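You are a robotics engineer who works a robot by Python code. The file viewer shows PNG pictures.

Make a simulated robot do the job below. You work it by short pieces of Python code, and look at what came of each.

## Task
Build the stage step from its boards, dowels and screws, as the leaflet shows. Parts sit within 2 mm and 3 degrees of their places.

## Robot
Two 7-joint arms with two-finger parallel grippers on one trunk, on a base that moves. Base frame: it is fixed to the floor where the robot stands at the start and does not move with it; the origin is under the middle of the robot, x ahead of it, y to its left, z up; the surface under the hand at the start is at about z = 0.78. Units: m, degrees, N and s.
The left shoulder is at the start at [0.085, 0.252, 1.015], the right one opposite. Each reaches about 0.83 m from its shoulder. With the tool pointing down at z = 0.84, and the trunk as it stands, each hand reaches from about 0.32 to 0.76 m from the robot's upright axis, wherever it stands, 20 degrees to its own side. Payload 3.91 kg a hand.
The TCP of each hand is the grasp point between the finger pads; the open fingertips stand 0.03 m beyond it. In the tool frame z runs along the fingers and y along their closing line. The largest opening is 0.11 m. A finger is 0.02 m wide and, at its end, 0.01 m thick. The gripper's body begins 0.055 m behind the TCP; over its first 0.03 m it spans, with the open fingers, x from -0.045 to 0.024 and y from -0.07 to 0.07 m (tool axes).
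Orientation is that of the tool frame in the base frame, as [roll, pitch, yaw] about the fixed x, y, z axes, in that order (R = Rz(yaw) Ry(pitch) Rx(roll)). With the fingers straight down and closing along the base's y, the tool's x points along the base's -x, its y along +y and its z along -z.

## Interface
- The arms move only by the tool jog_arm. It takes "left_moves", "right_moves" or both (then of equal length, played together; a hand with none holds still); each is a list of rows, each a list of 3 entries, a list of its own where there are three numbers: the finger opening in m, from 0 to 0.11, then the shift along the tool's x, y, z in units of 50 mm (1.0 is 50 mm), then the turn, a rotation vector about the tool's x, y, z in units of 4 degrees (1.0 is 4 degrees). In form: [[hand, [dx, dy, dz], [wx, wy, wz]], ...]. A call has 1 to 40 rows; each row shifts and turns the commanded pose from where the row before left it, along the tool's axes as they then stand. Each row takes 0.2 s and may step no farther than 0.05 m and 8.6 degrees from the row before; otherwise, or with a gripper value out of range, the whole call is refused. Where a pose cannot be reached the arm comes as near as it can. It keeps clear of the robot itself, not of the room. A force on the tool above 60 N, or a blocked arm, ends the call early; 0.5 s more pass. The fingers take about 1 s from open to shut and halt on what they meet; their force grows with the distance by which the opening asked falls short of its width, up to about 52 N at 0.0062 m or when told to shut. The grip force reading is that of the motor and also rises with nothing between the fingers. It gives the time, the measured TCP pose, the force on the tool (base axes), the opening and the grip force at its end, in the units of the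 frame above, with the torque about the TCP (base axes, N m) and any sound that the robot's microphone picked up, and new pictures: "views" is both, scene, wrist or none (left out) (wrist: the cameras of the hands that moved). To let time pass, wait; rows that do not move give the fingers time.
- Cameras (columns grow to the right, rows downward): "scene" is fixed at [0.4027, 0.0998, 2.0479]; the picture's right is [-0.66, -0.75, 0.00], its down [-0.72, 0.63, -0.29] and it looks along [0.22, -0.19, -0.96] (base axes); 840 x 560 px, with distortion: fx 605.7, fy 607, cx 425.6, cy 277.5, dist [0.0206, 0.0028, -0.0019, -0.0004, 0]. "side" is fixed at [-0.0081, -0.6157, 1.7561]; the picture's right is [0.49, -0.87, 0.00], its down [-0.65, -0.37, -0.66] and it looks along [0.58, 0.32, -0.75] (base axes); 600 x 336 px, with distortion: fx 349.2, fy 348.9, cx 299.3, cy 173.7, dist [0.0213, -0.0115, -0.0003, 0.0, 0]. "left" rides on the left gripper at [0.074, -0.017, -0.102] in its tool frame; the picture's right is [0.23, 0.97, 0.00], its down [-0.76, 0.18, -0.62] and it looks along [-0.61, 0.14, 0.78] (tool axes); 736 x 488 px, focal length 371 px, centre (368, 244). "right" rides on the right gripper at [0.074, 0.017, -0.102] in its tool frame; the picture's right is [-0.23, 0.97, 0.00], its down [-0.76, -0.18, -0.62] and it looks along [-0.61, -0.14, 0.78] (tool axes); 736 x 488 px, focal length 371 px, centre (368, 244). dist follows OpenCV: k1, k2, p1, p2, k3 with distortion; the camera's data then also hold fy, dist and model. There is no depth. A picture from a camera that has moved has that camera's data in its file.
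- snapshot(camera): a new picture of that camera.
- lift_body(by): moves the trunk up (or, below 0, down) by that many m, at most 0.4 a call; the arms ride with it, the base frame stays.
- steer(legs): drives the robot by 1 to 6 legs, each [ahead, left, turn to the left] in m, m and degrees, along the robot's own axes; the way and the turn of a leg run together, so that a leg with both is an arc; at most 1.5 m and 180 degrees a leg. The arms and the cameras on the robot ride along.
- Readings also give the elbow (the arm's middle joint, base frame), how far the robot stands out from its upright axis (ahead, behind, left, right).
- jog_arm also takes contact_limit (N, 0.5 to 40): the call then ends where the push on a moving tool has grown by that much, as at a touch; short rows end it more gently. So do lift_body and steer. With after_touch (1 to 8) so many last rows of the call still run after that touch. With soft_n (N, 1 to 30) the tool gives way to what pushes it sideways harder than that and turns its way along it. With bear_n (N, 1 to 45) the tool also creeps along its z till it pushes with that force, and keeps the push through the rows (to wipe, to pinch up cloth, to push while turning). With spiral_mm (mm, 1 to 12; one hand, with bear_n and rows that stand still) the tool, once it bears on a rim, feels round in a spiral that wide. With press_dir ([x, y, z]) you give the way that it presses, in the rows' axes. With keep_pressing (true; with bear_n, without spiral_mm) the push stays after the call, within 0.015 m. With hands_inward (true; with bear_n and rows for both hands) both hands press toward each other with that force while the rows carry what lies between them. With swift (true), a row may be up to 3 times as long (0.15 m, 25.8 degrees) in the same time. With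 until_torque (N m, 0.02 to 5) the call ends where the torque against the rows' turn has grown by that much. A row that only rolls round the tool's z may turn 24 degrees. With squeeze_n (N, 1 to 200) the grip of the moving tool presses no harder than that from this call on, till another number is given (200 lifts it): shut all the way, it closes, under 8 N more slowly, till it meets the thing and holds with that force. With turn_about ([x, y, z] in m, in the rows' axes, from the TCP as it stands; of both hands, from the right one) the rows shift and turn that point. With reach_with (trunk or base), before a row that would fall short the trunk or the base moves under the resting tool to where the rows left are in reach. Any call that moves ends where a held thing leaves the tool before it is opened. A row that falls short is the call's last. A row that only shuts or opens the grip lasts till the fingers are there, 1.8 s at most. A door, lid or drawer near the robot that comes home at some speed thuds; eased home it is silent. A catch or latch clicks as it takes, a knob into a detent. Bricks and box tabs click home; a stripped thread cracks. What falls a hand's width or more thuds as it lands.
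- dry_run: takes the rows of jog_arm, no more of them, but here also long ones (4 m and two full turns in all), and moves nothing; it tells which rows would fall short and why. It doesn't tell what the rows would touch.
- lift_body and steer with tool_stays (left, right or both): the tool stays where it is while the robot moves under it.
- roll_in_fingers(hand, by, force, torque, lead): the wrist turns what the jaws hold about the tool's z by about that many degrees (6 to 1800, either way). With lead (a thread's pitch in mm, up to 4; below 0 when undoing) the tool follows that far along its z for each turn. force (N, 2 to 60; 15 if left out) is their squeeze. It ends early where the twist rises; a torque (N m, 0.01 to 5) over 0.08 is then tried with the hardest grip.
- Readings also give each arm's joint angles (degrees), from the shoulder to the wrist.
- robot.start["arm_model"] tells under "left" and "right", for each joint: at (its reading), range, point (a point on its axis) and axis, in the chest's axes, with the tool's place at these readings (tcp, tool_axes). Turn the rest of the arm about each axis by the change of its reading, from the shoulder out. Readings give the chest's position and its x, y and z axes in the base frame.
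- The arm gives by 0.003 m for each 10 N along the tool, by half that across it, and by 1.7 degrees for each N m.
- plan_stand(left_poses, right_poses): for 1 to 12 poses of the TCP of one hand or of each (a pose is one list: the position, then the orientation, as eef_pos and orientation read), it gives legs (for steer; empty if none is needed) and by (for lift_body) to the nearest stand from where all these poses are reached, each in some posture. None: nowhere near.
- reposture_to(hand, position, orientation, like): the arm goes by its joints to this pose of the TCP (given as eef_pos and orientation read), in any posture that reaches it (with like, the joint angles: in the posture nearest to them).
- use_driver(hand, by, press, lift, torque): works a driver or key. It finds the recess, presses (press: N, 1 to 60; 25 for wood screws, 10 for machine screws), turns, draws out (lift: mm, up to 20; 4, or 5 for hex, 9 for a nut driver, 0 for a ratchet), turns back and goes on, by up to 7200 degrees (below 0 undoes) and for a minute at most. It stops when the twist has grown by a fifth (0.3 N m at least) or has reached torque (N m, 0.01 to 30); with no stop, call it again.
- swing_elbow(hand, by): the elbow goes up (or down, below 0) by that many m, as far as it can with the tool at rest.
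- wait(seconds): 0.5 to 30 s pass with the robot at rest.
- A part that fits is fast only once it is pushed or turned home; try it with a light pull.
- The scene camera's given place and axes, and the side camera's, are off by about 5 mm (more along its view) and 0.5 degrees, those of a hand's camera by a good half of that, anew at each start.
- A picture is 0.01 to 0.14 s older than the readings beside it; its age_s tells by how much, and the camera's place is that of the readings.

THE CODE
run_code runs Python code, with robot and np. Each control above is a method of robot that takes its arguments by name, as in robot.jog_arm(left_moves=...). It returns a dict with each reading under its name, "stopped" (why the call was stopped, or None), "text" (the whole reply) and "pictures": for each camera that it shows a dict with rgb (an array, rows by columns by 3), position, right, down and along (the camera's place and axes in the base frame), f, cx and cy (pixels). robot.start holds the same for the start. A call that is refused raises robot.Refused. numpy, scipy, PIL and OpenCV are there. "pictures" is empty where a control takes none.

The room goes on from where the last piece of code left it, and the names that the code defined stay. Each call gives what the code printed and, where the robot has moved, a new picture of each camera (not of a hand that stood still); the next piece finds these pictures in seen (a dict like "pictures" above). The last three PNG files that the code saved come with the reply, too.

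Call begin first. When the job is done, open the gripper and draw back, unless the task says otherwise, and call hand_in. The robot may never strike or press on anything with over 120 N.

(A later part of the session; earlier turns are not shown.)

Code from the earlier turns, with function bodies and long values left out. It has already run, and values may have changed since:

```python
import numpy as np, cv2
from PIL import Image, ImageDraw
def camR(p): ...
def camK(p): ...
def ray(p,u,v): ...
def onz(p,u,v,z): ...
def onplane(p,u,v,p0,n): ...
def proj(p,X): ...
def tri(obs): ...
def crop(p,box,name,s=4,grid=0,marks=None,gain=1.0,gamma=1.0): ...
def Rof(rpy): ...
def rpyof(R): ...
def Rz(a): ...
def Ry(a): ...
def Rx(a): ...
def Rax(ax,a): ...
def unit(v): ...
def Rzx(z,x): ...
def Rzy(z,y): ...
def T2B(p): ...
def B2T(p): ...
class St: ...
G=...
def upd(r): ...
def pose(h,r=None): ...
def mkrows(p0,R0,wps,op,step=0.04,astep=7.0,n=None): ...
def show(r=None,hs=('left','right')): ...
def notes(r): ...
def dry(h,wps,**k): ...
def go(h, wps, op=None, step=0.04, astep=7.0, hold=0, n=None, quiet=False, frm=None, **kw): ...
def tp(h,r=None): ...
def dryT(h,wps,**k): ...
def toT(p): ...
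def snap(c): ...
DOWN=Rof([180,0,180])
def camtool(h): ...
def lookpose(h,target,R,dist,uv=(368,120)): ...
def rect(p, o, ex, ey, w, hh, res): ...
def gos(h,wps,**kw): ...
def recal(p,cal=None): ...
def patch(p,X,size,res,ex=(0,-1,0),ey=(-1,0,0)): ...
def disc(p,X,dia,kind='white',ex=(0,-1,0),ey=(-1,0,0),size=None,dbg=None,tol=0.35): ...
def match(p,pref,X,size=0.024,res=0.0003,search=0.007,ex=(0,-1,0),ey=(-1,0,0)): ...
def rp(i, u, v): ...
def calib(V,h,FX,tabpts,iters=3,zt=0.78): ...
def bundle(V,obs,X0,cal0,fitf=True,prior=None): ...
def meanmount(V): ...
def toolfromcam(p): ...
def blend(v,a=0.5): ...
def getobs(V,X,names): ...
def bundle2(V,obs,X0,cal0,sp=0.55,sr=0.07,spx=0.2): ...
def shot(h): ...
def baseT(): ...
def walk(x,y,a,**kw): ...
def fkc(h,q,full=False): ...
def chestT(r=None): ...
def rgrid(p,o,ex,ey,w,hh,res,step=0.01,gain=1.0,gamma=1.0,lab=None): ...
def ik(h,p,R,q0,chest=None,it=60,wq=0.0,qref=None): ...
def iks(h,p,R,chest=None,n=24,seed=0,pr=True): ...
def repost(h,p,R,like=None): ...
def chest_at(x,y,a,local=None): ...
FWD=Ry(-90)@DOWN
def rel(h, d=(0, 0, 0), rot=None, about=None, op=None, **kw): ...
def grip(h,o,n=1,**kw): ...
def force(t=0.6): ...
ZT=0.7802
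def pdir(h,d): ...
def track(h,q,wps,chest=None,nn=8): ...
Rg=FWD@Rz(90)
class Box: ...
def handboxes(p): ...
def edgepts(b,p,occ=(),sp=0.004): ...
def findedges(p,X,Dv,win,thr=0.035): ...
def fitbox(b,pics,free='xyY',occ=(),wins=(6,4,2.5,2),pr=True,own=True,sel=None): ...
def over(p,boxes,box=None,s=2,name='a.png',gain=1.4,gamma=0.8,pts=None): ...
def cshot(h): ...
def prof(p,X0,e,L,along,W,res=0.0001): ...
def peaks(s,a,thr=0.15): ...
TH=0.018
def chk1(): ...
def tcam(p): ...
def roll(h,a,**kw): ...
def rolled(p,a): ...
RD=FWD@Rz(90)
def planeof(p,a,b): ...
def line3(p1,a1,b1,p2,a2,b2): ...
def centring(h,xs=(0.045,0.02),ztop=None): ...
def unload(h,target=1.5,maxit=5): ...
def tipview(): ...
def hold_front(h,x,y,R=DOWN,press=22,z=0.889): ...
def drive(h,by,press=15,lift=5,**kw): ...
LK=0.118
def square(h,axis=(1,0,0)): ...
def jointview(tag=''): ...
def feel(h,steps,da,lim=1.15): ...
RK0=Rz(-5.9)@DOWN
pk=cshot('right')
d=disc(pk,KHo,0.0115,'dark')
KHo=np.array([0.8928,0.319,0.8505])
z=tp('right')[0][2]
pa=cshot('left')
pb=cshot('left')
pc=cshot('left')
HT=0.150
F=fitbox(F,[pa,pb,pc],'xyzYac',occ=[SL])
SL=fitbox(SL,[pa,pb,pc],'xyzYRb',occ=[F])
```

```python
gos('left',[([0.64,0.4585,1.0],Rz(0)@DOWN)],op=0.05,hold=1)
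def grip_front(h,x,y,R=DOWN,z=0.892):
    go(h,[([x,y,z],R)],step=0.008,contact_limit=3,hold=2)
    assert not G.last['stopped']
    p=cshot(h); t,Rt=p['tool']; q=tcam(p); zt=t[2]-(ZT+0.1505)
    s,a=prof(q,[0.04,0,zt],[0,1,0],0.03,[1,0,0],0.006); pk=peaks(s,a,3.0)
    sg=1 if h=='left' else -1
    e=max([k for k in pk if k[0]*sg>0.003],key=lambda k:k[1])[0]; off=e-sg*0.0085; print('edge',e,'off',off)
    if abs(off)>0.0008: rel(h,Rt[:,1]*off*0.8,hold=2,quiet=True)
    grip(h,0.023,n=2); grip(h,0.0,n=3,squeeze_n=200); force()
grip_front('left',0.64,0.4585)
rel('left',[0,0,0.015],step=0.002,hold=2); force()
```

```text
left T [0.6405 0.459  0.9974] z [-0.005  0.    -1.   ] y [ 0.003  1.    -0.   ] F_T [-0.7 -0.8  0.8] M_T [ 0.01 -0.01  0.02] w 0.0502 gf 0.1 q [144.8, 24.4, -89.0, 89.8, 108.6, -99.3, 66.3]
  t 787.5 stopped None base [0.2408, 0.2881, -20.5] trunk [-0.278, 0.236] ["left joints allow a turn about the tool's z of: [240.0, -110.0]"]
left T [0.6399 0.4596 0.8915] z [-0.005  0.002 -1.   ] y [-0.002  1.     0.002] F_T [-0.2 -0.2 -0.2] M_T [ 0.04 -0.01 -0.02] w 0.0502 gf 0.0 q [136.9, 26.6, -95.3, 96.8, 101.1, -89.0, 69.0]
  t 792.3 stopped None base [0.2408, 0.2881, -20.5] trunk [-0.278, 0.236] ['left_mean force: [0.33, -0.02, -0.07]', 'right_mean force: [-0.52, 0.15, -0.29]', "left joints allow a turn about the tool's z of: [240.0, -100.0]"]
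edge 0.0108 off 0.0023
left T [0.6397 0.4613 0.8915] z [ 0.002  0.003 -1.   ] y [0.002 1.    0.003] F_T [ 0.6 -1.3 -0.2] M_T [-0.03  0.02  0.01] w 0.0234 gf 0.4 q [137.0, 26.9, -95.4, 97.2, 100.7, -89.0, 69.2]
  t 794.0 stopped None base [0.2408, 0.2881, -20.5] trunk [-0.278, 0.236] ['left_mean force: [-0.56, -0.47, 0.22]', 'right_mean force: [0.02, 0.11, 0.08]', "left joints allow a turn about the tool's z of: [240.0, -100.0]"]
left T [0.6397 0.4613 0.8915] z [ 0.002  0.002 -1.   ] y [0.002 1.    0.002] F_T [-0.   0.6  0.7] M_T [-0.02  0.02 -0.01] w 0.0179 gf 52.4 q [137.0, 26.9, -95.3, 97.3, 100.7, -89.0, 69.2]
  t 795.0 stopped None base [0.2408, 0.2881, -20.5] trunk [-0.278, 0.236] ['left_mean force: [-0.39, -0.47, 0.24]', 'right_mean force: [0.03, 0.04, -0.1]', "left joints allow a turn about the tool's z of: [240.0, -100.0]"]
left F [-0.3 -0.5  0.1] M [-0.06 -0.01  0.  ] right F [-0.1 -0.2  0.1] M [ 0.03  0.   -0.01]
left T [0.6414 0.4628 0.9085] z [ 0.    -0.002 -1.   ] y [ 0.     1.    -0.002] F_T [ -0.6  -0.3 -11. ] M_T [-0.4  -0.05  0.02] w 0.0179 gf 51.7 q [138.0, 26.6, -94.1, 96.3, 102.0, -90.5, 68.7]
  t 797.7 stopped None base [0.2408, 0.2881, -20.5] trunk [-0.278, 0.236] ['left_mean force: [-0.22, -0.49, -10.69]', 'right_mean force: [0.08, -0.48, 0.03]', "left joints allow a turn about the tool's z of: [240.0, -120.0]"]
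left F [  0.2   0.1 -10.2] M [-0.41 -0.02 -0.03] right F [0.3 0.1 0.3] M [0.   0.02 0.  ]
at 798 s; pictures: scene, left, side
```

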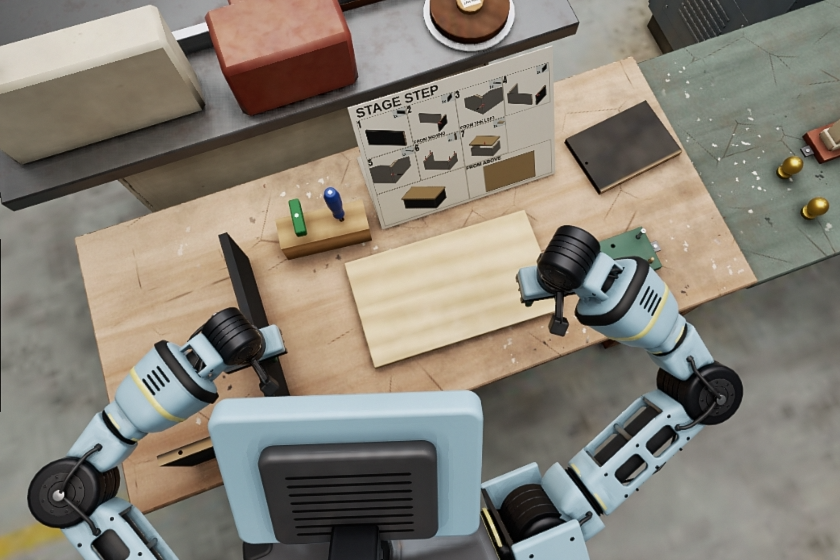

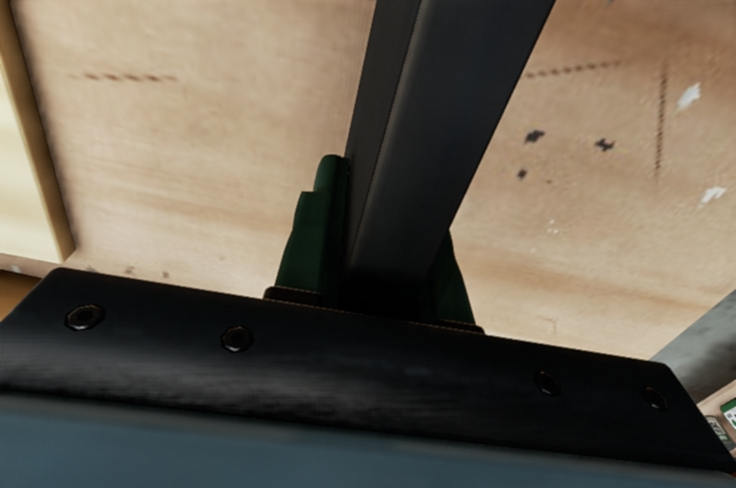

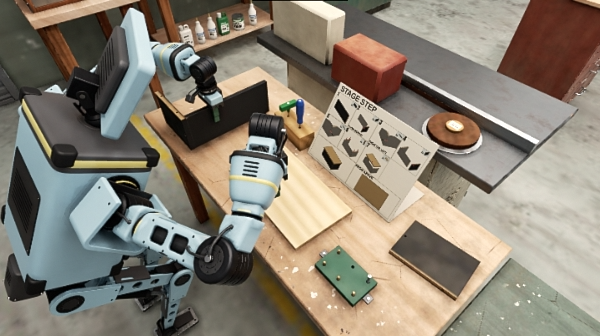

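```python
R180=Rz(-180)@DOWN
W=[([0.645,0.50,0.92],DOWN),([0.69,0.63,0.92],DOWN),([0.69,0.63,0.92],Rz(-90)@DOWN),([0.69,0.63,0.92],Rz(-179.9)@DOWN),([0.774,0.66,0.92],R180),([0.774,0.66,0.90],R180)]
gos('left',W,step=0.012,astep=3.5,hold=1)
force()
rel('left',[0,0,-0.015],step=0.0012,contact_limit=6); force()
```

```text
left T [0.7716 0.6577 0.9017] z [ 0.003  0.009 -1.   ] y [ 0.012 -1.    -0.009] F_T [ -1.2   0.7 -11.2] M_T [0.37 0.06 0.01] w 0.0179 gf 52.2 q [130.1, 33.8, -88.1, 62.4, 91.4, -96.8, -151.3]
  t 814.8 stopped None base [0.2408, 0.2881, -20.5] trunk [-0.286, 0.229] ["left joints allow a turn about the tool's z of: [20.0, -320.0]"]
left F [ -0.2  -0.1 -10.5] M [0.36 0.05 0.  ] right F [-0.2 -0.2 -0.7] M [0.02 0.02 0.02]
left T [0.7718 0.6593 0.8937] z [-0.003 -0.005 -1.   ] y [-0.002 -1.     0.005] F_T [ 0.1 -1.8 -7.9] M_T [0.35 0.17 0.  ] w 0.0179 gf 52.0 q [128.9, 34.0, -87.7, 62.4, 91.3, -96.0, -152.0]
  t 818.2 stopped stopped in row 11 (left hand): the force on the tool changed by as much as was asked; the commanded pose now lies on the row's line, as far along as the tool got base [0.2408, 0.2881, -20.5] trunk [-0.286, 0.229] ["left joints allow a turn about the tool's z of: [20.0, -320.0]", "stopped in row 11 (left hand): the force on the tool changed by as much as was asked; the commanded pose now lies on the row's line, as far along as the tool got"]
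left F [ 0.1 -0.6 -7.5] M [0.12 0.26 0.  ] right F [0.1 0.1 0.2] M [ 0.    0.02 -0.05]
at 819 s; pictures: scene, left, side
```

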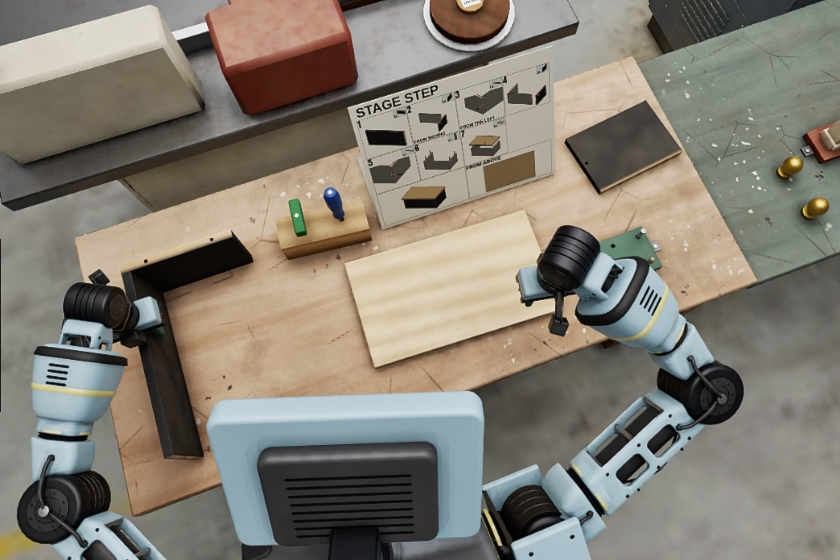

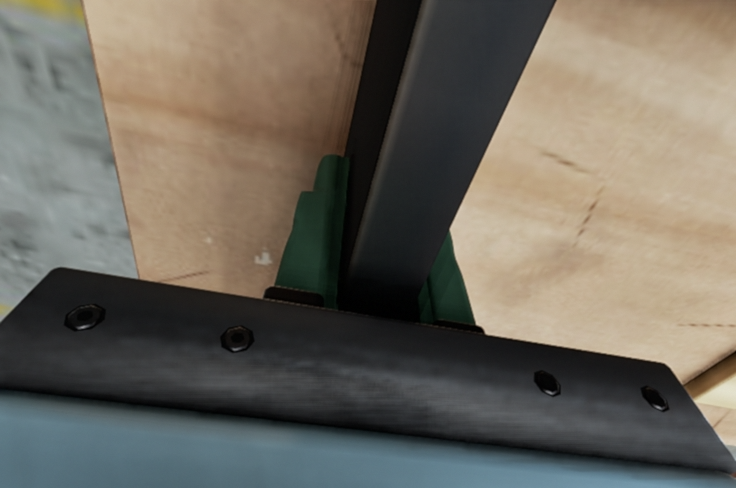

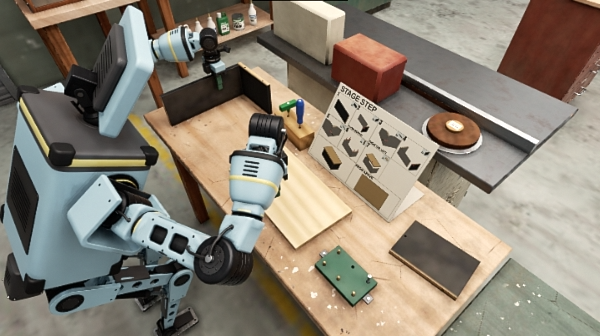

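```python
def setdown(h,target=-1.0,maxit=5):
    for i in range(maxit):
        F=force()[h][0]
        if F[2]>target: break
        rel(h,[0,0,max(-0.003,min(-0.0007,F[2]*0.0003))],hold=1,quiet=True)
setdown('left')
grip('left',0.023,n=3); grip('left',0.05,n=2)
rel('left',[0,0,0.12],step=0.02)
gos('left',[([0.68,0.63,1.03],Rz(-90)@DOWN),([0.56,0.62,1.03],Rz(0)@DOWN)],op=0.11,hold=3)
pa=cshot('left')
gos('left',[([0.72,0.57,1.03],Rz(0)@Ry(-10)@DOWN)],hold=3)
pb=cshot('left')
F=Box([0.362,TH,HT],[0.524+0.181,0.6593,ZT+HT/2],np.eye(3)); SL=Box([TH,0.22,HT],[0.895,0.558,ZT+HT/2],np.eye(3))
F=fitbox(F,[pa,pb],'xyY',occ=[SL]); SL=fitbox(SL,[pa,pb],'xyY',occ=[F])
over(pa,[F,SL],name='a.png',s=1.6); over(pb,[F,SL],name='b.png',s=1.6)
```

```text
left F [-0.3 -0.6 -7.8] M [0.13 0.21 0.04] right F [ 0.2  0.2 -0.4] M [-0.02 -0.02  0.03]
left F [ 0.8  0.1 -2.8] M [ 0.08  0.23 -0.01] right F [ 0.3 -0.3 -0.2] M [ 0.01  0.01 -0.01]
left F [ 2.5  1.9 -0.4] M [ 0.13  0.3  -0.04] right F [ 0.3  0.1 -0.1] M [-0.02  0.02 -0.01]
left T [0.7702 0.6604 0.8919] z [-0.002 -0.005 -1.   ] y [-0.002 -1.     0.005] F_T [-0.5 -0.5  0.7] M_T [-0.01 -0.    0.02] w 0.0232 gf 0.0 q [128.8, 34.4, -87.4, 62.8, 91.1, -96.1, -151.9]
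  t 823.5 stopped None base [0.2408, 0.2881, -20.5] trunk [-0.286, 0.229] ['left_mean force: [-0.07, 0.19, -1.74]', 'right_mean force: [-0.07, 0.12, 0.31]', "left joints allow a turn about the tool's z of: [20.0, -320.0]"]
left T [0.7702 0.6604 0.8918] z [-0.003 -0.005 -1.   ] y [-0.002 -1.     0.005] F_T [ 0.4  0.4 -0.2] M_T [-0.03  0.03 -0.01] w 0.0499 gf 0.1 q [128.7, 34.4, -87.4, 62.8, 91.1, -96.1, -151.9]
  t 824.4 stopped None base [0.2408, 0.2881, -20.5] trunk [-0.286, 0.229] ['left_mean force: [-0.16, -0.43, 0.11]', 'right_mean force: [0.08, -0.05, 0.09]', "left joints allow a turn about the tool's z of: [20.0, -320.0]"]
left T [0.7704 0.6562 1.009 ] z [ 0.003  0.003 -1.   ] y [ 0.    -1.    -0.003] F_T [ 1.1 -0.3  0.6] M_T [ 0.03 -0.01  0.01] w 0.0499 gf 0.0 q [140.2, 29.1, -87.5, 53.1, 94.9, -106.4, -155.5]
  t 826.0 stopped None base [0.2407, 0.2881, -20.5] trunk [-0.286, 0.229] ["left joints allow a turn about the tool's z of: [10.0, -330.0]"]
left T [0.5612 0.6217 1.031 ] z [ 0.     0.003 -1.   ] y [0.002 1.    0.003] F_T [ 0.   0.8 -0.1] M_T [-0.01  0.01  0.  ] w 0.1099 gf 0.1 q [155.1, 53.6, -93.6, 111.4, 115.1, -103.0, 59.6]
  t 831.8 stopped None base [0.2408, 0.2881, -20.5] trunk [-0.286, 0.229] ['left_mean force: [-0.48, 0.34, -0.33]', 'right_mean force: [-0.3, -0.3, -0.3]', "left joints allow a turn about the tool's z of: [230.0, -110.0]"]
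left T [0.72   0.5692 1.0292] z [ 0.172  0.    -0.985] y [-0.002  1.     0.   ] F_T [ 0.3  0.  -0.1] M_T [0. 0. 0.] w 0.1099 gf 0.1 q [149.8, 33.3, -95.1, 80.6, 102.1, -95.2, 46.8]
  t 833.5 stopped None base [0.2408, 0.2881, -20.5] trunk [-0.28, 0.234] ['left_mean force: [0.46, 0.05, -0.03]', 'right_mean force: [0.23, 0.18, 0.37]', "left joints allow a turn about the tool's z of: [220.0, -130.0]"]
Box d [0.362 0.018 0.15 ] c [0.7029 0.6589 0.8552] rpy [0.   0.   0.18] n 260 med 0.12 inl 0.97 sd {'x': 0.02, 'y': 0.02, 'Y': 0.01}
Box d [0.018 0.22  0.15 ] c [0.8949 0.558  0.8552] rpy [0. 0. 0.] n 50 med 0.03 inl 1.00 sd {'x': 0.01, 'y': 1.28, 'Y': 0.01}
at 834 s; pictures: scene, left, side, a.png, b.png
```

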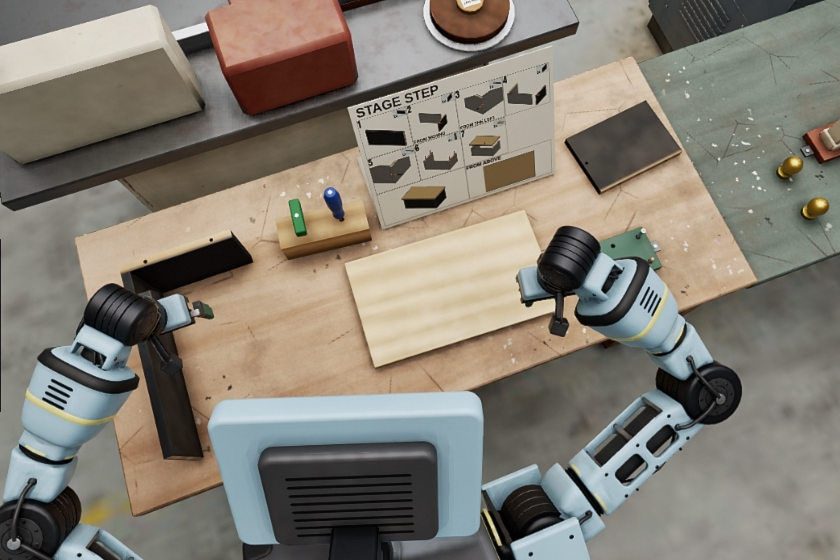

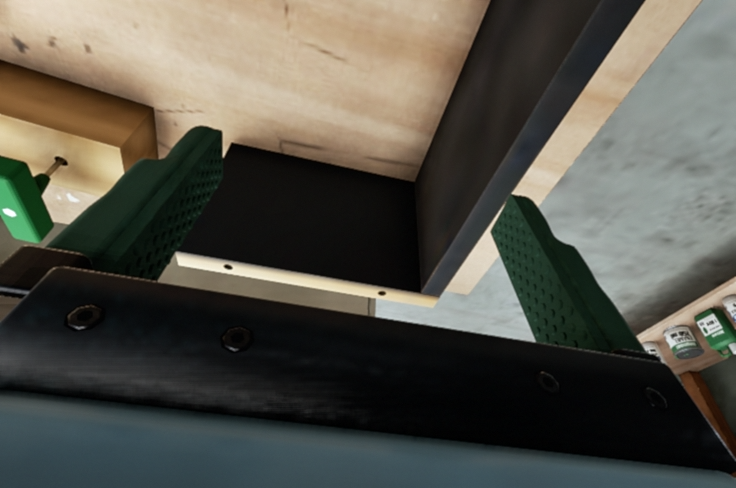

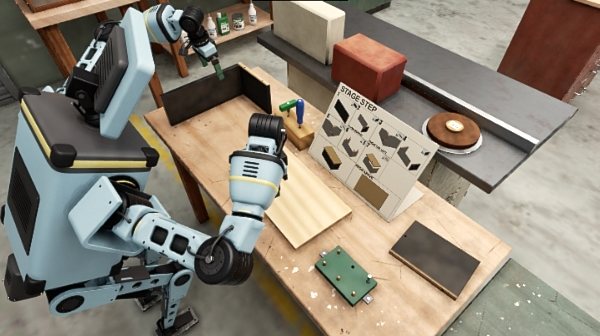

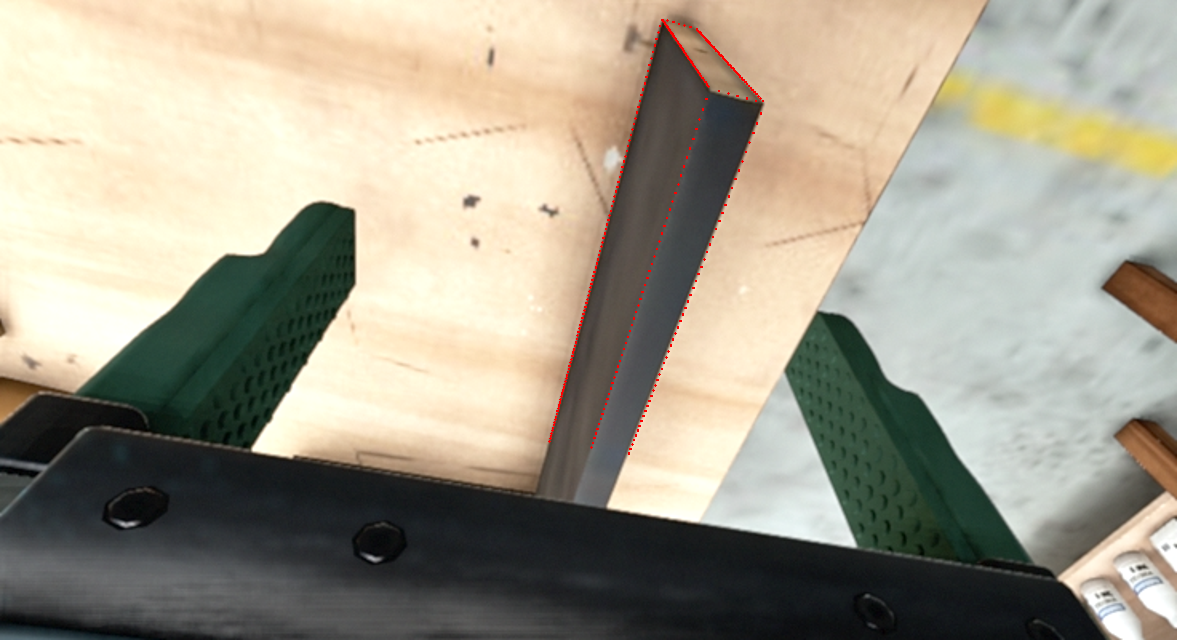

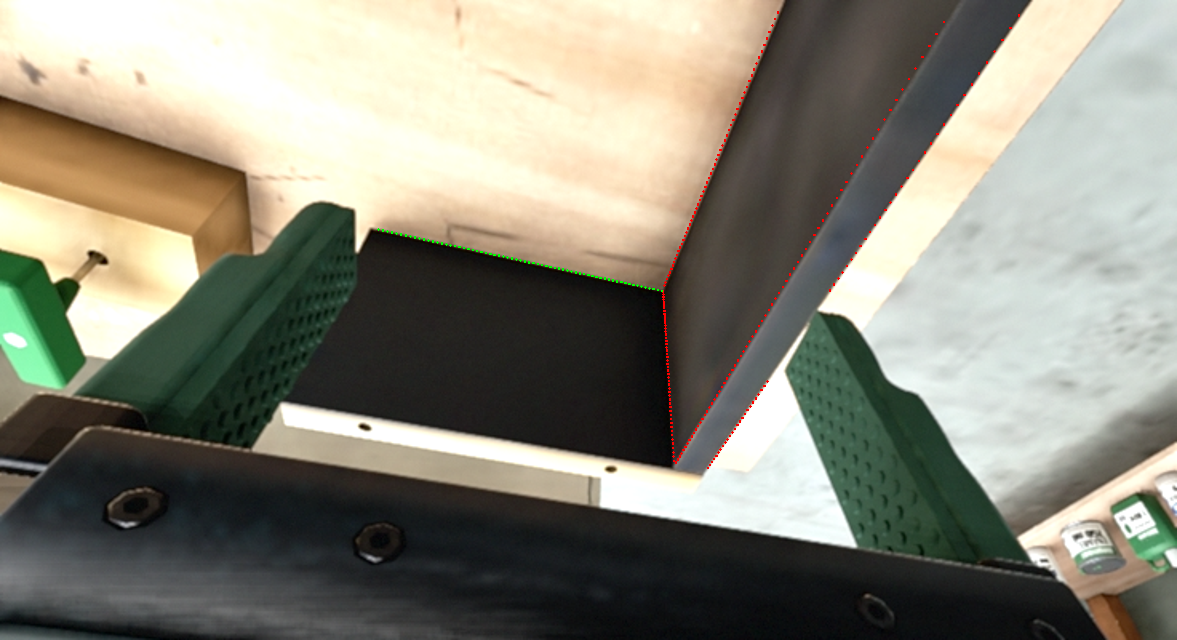

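```python
XF2=0.522; Y2=0.6583
gos('left',[([0.55,0.62,1.04],DOWN)])
walk(0.0,0.36,0); walk(0.0,-0.20,0); walk(0.12,-0.20,0)
gos('right',[([0.65,-0.46,1.02],DOWN),([0.77,-0.44,0.95],Ry(-12)@DOWN)],op=0.11,hold=3)
pa=cshot('right')
SR=Box([0.15,0.22,TH],[0.862,-0.432,ZT+TH/2],Rz(8.3))
SR=fitbox(SR,[pa],'xyY',wins=(16,10,6,3,2))
over(pa,[SR],name='a.png',s=1.6)
```

```text
left T [0.5488 0.6201 1.0403] z [ 0.007  0.004 -1.   ] y [-0.005  1.     0.003] F_T [ 0.4 -0.3  0.2] M_T [ 0.02  0.03 -0.04] w 0.1099 gf 0.0 q [156.8, 53.8, -91.4, 112.5, 117.1, -105.0, 61.7]
  t 835.0 stopped None base [0.2408, 0.2881, -20.5] trunk [-0.28, 0.234] ["left joints allow a turn about the tool's z of: [230.0, -110.0]"]
base [-0.0069  0.3638  0.2   ] None []
base [ 0.0022 -0.1947  0.4   ] None []
base [ 0.1171 -0.2039  0.2   ] None []
right T [ 0.7692 -0.4398  0.9489] z [ 0.205 -0.003 -0.979] y [-0.001  1.    -0.003] F_T [-0.2 -0.3 -0.2] M_T [-0.03 -0.01  0.03] w 0.1098 gf 0.1 q [139.0, 35.7, -93.4, 77.6, 92.3, -88.8, 41.9]
  t 846.2 stopped None base [0.0367, -0.2325, -20.8] trunk [-0.281, 0.234] ['left_mean force: [-0.13, -0.06, 0.1]', 'right_mean force: [0.27, -0.33, -0.04]', "right joints allow a turn about the tool's z of: [130.0, -210.0]"]
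Box d [0.15  0.22  0.018] c [ 0.8632 -0.4344  0.7892] rpy [0.   0.   7.14] n 98 med 0.04 inl 0.95 sd {'x': 0.01, 'y': 0.01, 'Y': 0.01}
at 846 s; pictures: scene, right, left, side, a.png
```

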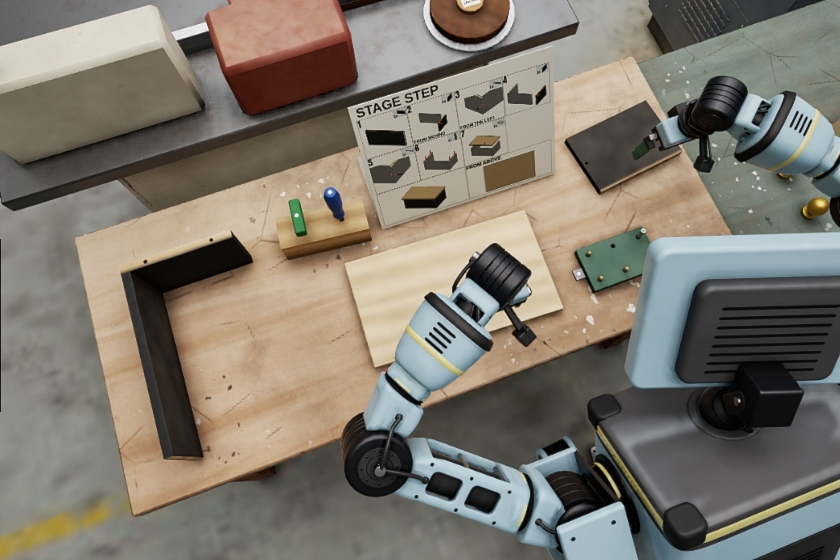

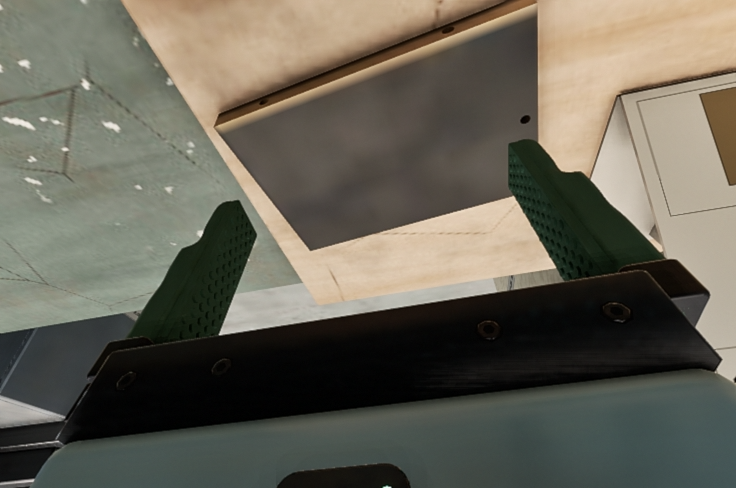

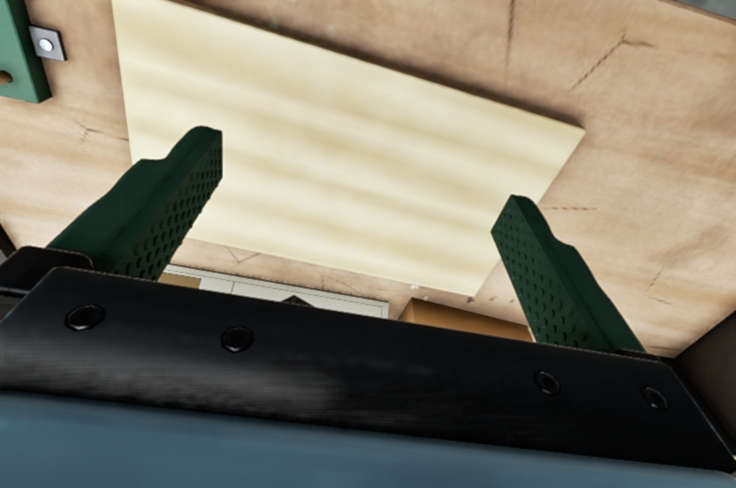

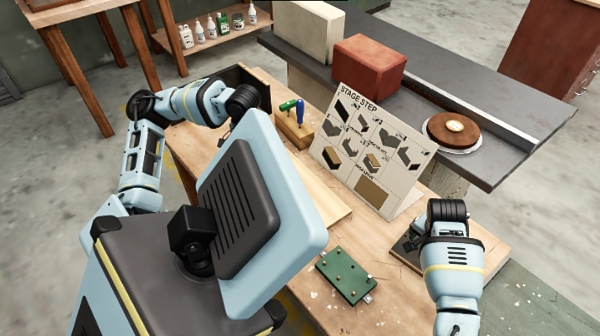

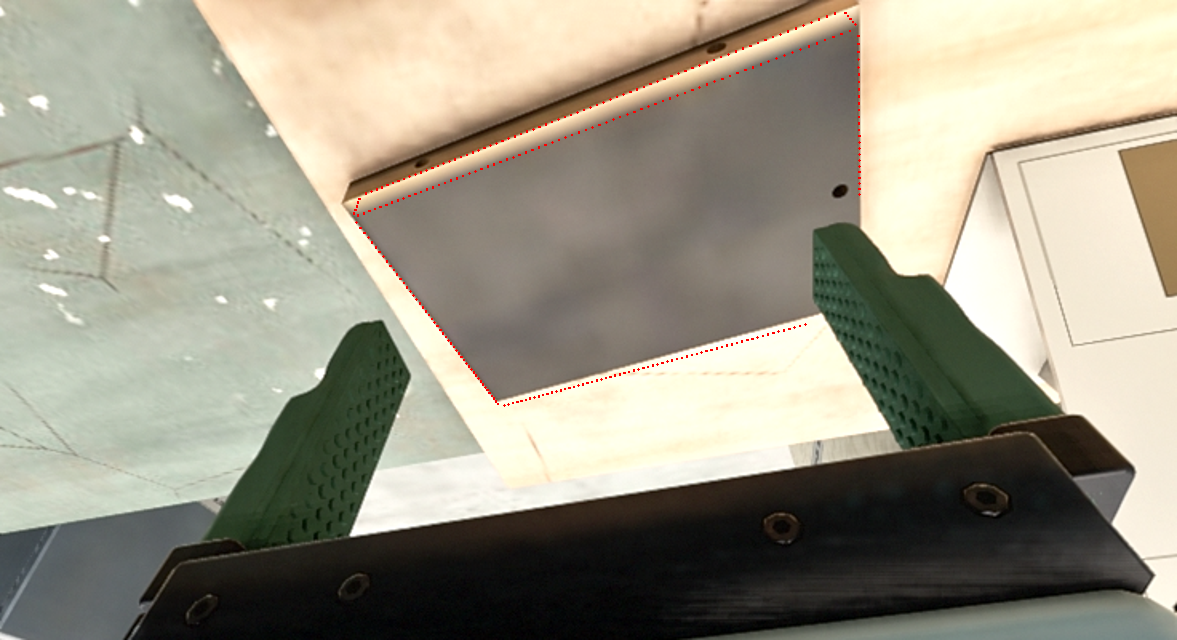

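```python
SR.c[0]=0.8565; SR=fitbox(SR,[pa],'xyY',wins=(4,3,2))
a=SR.yaw(); Rd=Rz(a)@Ry(-25)@DOWN
tip=Rd@np.array([0.01,0,0.03])
c=SR.pt([0.01,0.022,TH/2]); print(c)
d=np.array([0.79,-0.531,SR.c[2]])-SR.c
gos('right',[(c-tip+[0,0,0.05],Rd),(c-tip+[0,0,0.008],Rd)],step=0.03)
rel('right',[0,0,-0.02],step=0.002,contact_limit=4)
r=rel('right',d,rot=Rz(-a),about=SR.c,step=0.008,bear_n=12,press_dir=pdir('right',[0,0,-1]))
pa=cshot('right')
SR2=Box([0.15,0.22,TH],SR.c+d,np.eye(3))
over(pa,[SR2],name='a.png',s=1.6)
```

```text
Box d [0.15  0.22  0.018] c [ 0.8554 -0.4354  0.7892] rpy [0.   0.   7.17] n 142 med 0.18 inl 0.95 sd {'x': 0.03, 'y': 0.05, 'Y': 0.02}
[ 0.8626 -0.4124  0.7982]
right T [ 0.8608 -0.4131  0.84  ] z [ 0.422  0.06  -0.905] y [-0.124  0.992  0.008] F_T [-0.4 -0.7  0.2] M_T [ 0.   -0.01  0.02] w 0.1098 gf 0.1 q [126.9, 27.9, -96.0, 64.4, 80.9, -64.5, 32.8]
  t 848.5 stopped None base [0.0367, -0.2325, -20.8] trunk [-0.281, 0.234] ["right joints allow a turn about the tool's z of: [140.0, -200.0]"]
right T [ 0.8591 -0.4131  0.8291] z [ 0.422  0.056 -0.905] y [-0.122  0.992  0.005] F_T [-1.   0.3  0.1] M_T [-0.01 -0.    0.  ] w 0.1098 gf 0.1 q [125.9, 28.1, -96.0, 64.7, 80.0, -63.9, 33.2]
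  t 850.6 stopped stopped in row 8 (right hand): the force on the tool changed by as much as was asked; the commanded pose now lies on the row's line, as far along as the tool got base [0.0367, -0.2325, -20.8] trunk [-0.28, 0.234] ["right joints allow a turn about the tool's z of: [140.0, -200.0]", "stopped in row 8 (right hand): the force on the tool changed by as much as was asked; the commanded pose now lies on the row's line, as far along as the tool got"]
right T [ 0.7963 -0.5086  0.8303] z [ 0.442 -0.001 -0.897] y [-0.001  1.    -0.002] F_T [ 2.7  2.7 11.3] M_T [-0.23 -0.15  0.05] w 0.1098 gf 0.1 q [125.9, 47.2, -95.5, 85.6, 73.9, -65.5, 42.7]
  t 854.3 stopped None base [0.0367, -0.2325, -20.8] trunk [-0.28, 0.234] ["right joints allow a turn about the tool's z of: [130.0, -210.0]"]
at 854 s; pictures: scene, right, side, a.png
```

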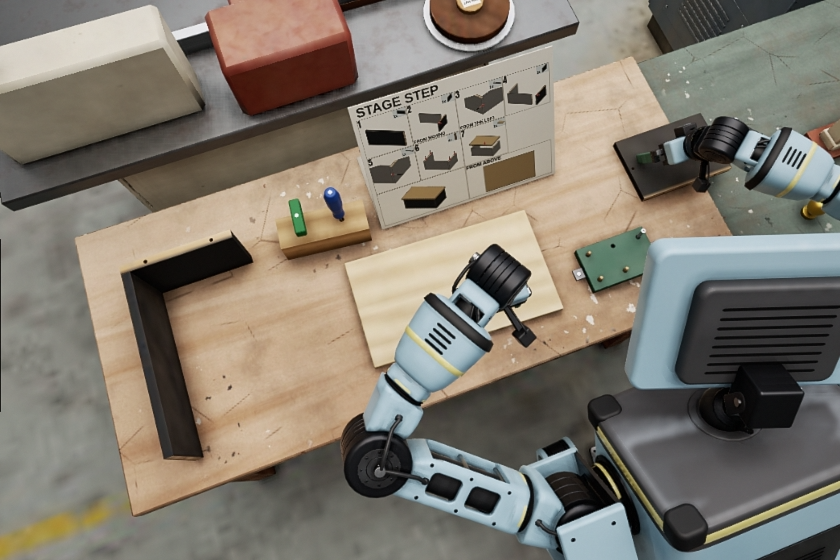

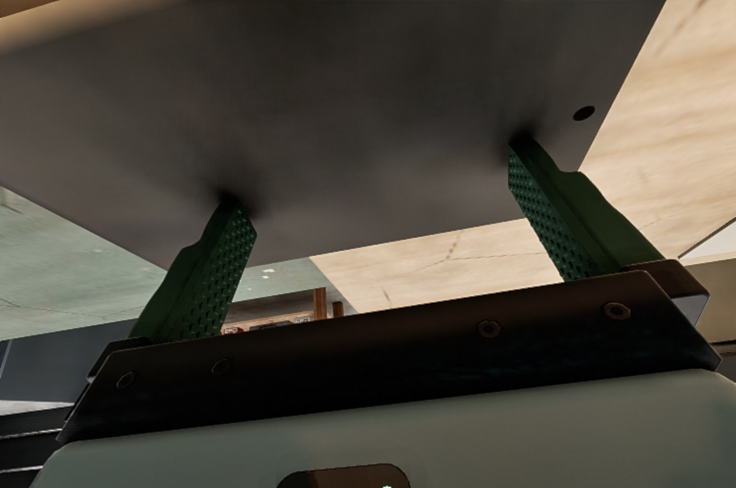

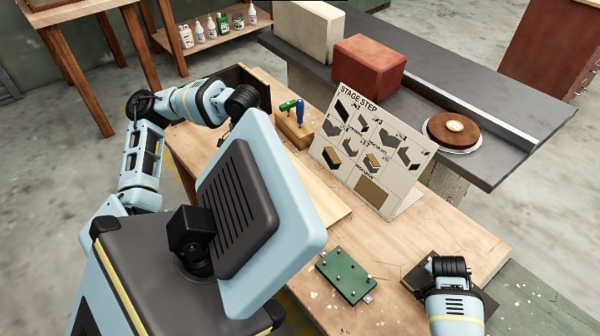

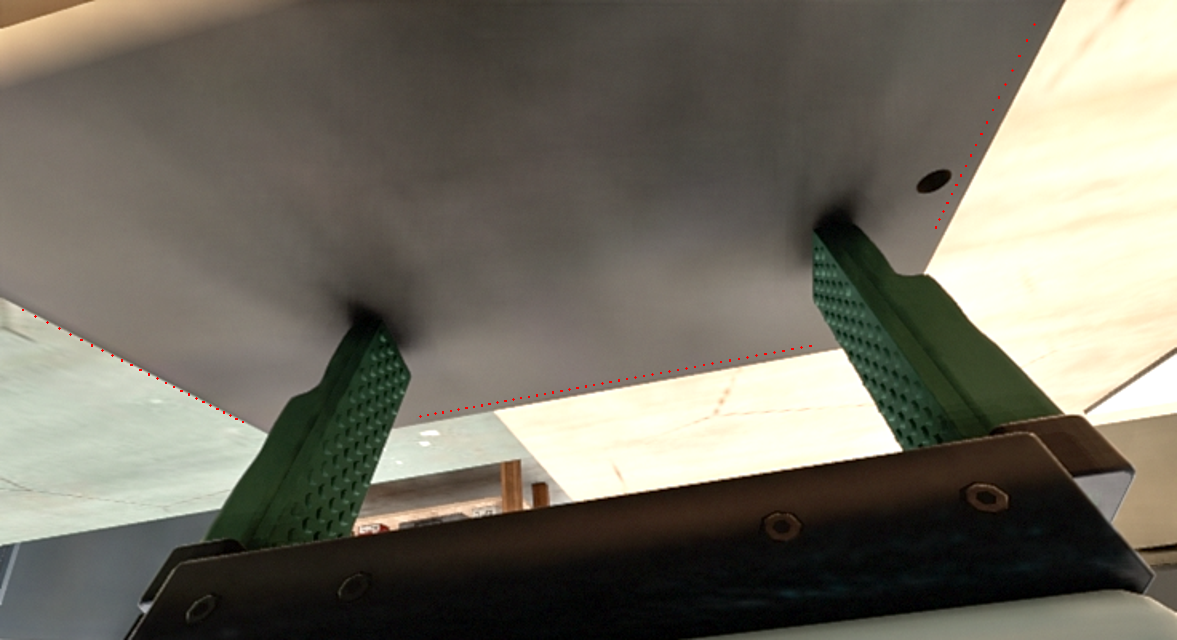

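```python
show()
ps=snap('scene'); Image.fromarray(ps['rgb']).resize((1680,1120),Image.BICUBIC).save('a.png')
pd=snap('side'); Image.fromarray(pd['rgb']).resize((1200,672),Image.BICUBIC).save('b.png')
pr=cshot('right'); Image.fromarray(pr['rgb']).resize((1104,732),Image.BICUBIC).save('c.png')
print(Rg,RD,RK0,FWD,TH,HT)
```

```text
left T [0.5535 0.0576 1.0399] z [ 0.005  0.002 -1.   ] y [0.003 1.    0.002] F_T [-0.2 -0.4  0.1] M_T [-0.03  0.01 -0.01] w 0.1099 gf 0.1 q [156.8, 53.7, -91.4, 112.4, 117.3, -105.1, 61.8]
right T [ 0.7963 -0.5086  0.8303] z [ 0.442 -0.001 -0.897] y [-0.001  1.    -0.002] F_T [ 2.7  2.7 11.3] M_T [-0.23 -0.15  0.05] w 0.1098 gf 0.1 q [125.9, 47.2, -95.5, 85.6, 73.9, -65.5, 42.7]
  t 854.3 stopped None base [0.0367, -0.2325, -20.8] trunk [-0.28, 0.234] ["right joints allow a turn about the tool's z of: [130.0, -210.0]"]
[[-0.  0.  1.]
 [ 1.  0.  0.]
 [-0.  1. -0.]] [[-0.  0.  1.]
 [ 1.  0.  0.]
 [-0.  1. -0.]] [[-0.9947  0.1028  0.    ]
 [ 0.1028  0.9947  0.    ]
 [ 0.      0.     -1.    ]] [[-0. -0.  1.]
 [ 0.  1.  0.]
 [-1.  0. -0.]] 0.018 0.15
at 854 s; pictures: a.png, b.png, c.png
```

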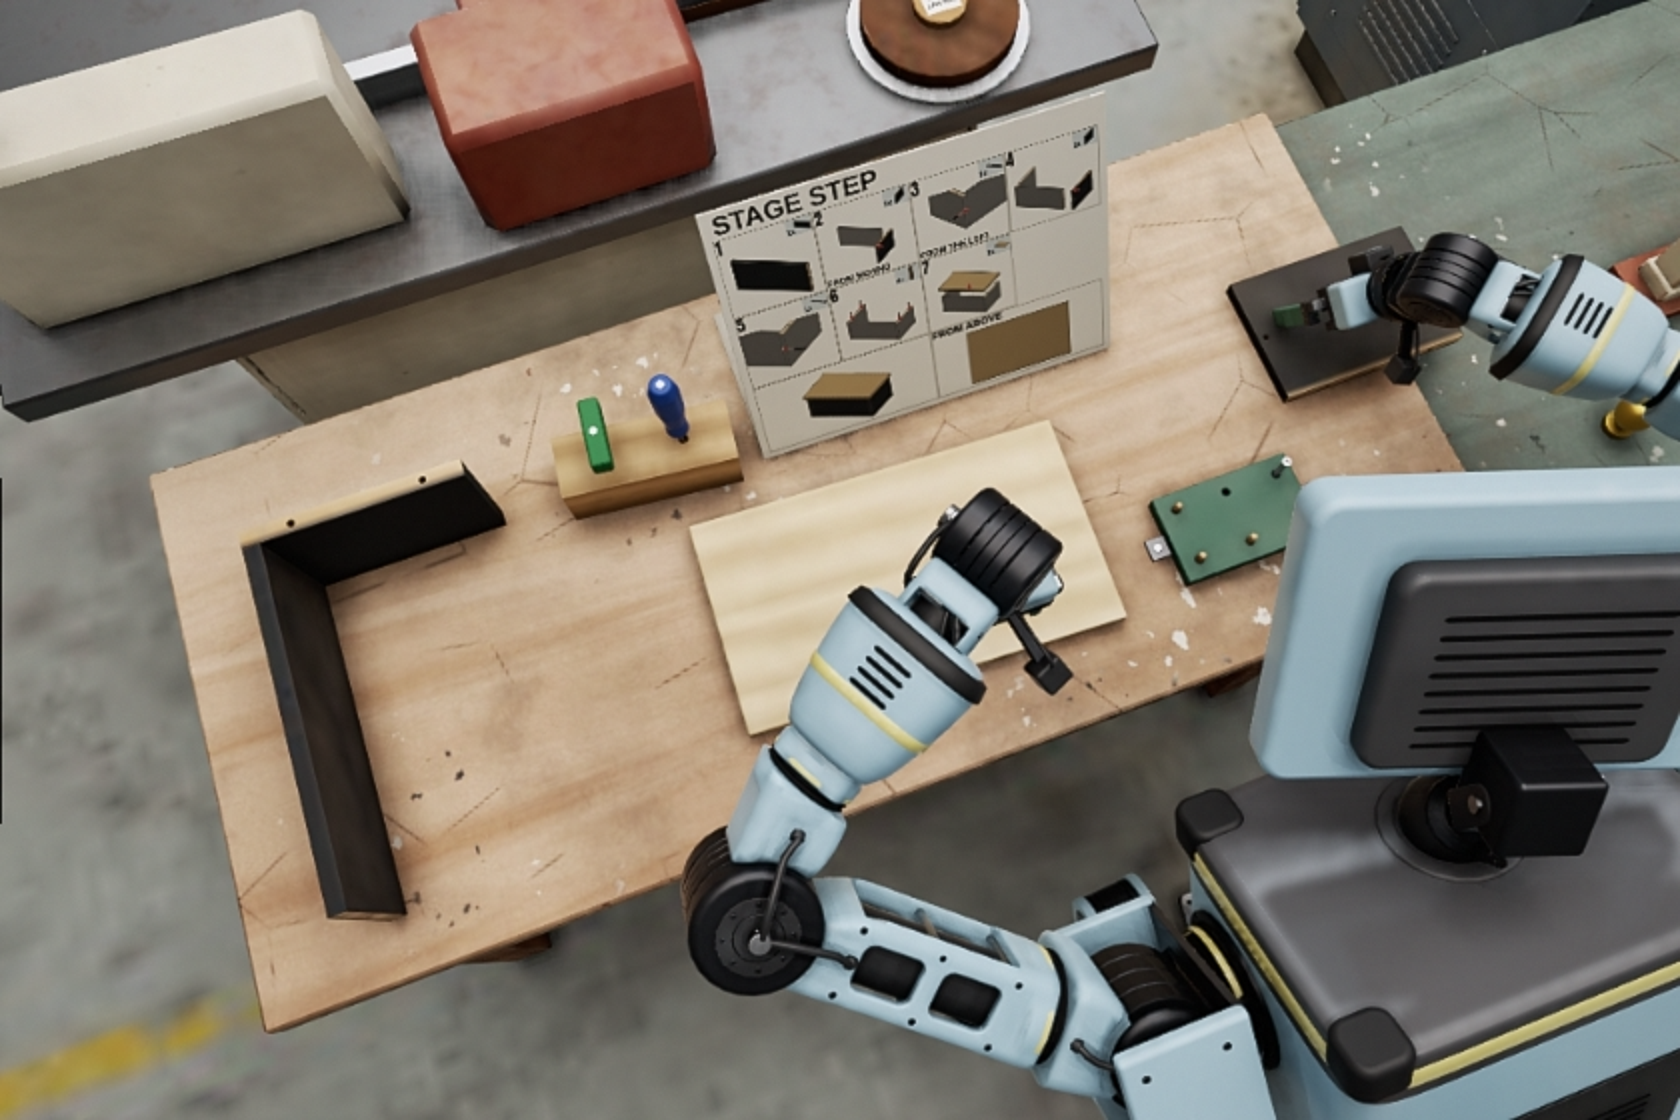

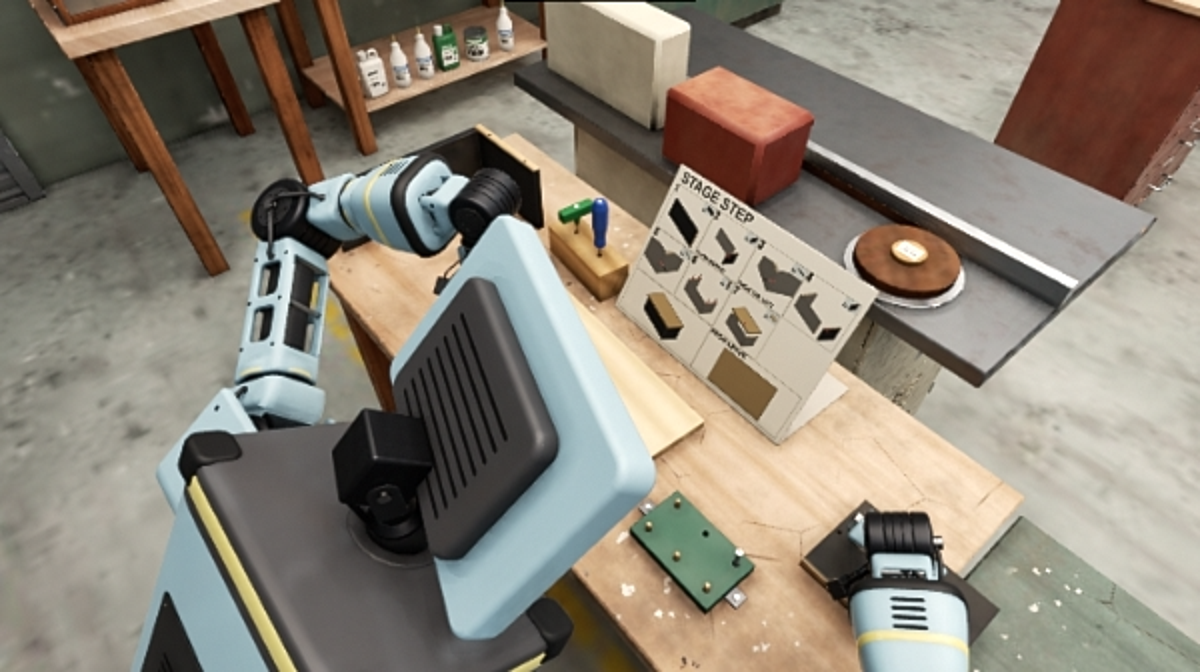

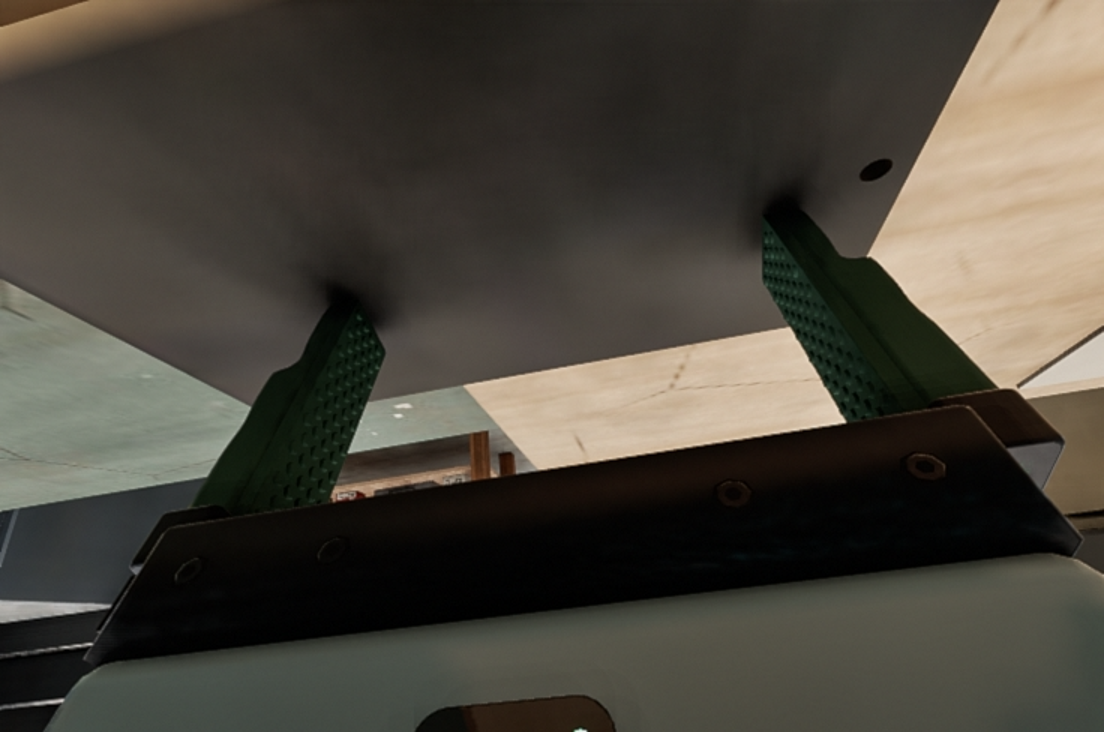

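```python
RS=Box([0.150,0.220,0.018],[0.793,-0.529,ZT+0.009],Rz(1))
RS=fitbox(RS,[pr],'xyY',wins=(12,8,4,2.5))
over(pr,[RS],name='a.png')
print(RS.pt([[-0.075,0.11,0],[0.075,0.11,0],[-0.075,-0.11,0]]))
print(robot.start.keys())
```

```text
Box d [0.15  0.22  0.018] c [ 0.7961 -0.5277  0.7892] rpy [ 0.   0.  -0.1] n 51 med 0.03 inl 1.00 sd {'x': 0.01, 'y': 0.0, 'Y': 0.01}
[[ 0.7213 -0.4176  0.7892]
 [ 0.8713 -0.4178  0.7892]
 [ 0.7209 -0.6376  0.7892]]
dict_keys(['stopped', 'text', 'clock', 'left_eef_pos', 'left_orientation', 'left_ft_force', 'left_torque', 'left_gripper_width', 'left_finger_force', 'left_joint angles', 'left_elbow', 'right_eef_pos', 'right_orientation', 'right_ft_force', 'right_torque', 'right_gripper_width', 'right_finger_force', 'right_joint angles', 'right_elbow', 'trunk travel left (down, up)', 'robot x, y, heading', 'stands out', 'chest position', 'chest axes', 'pictures', 'arm_model'])
at 854 s; pictures: a.png
```

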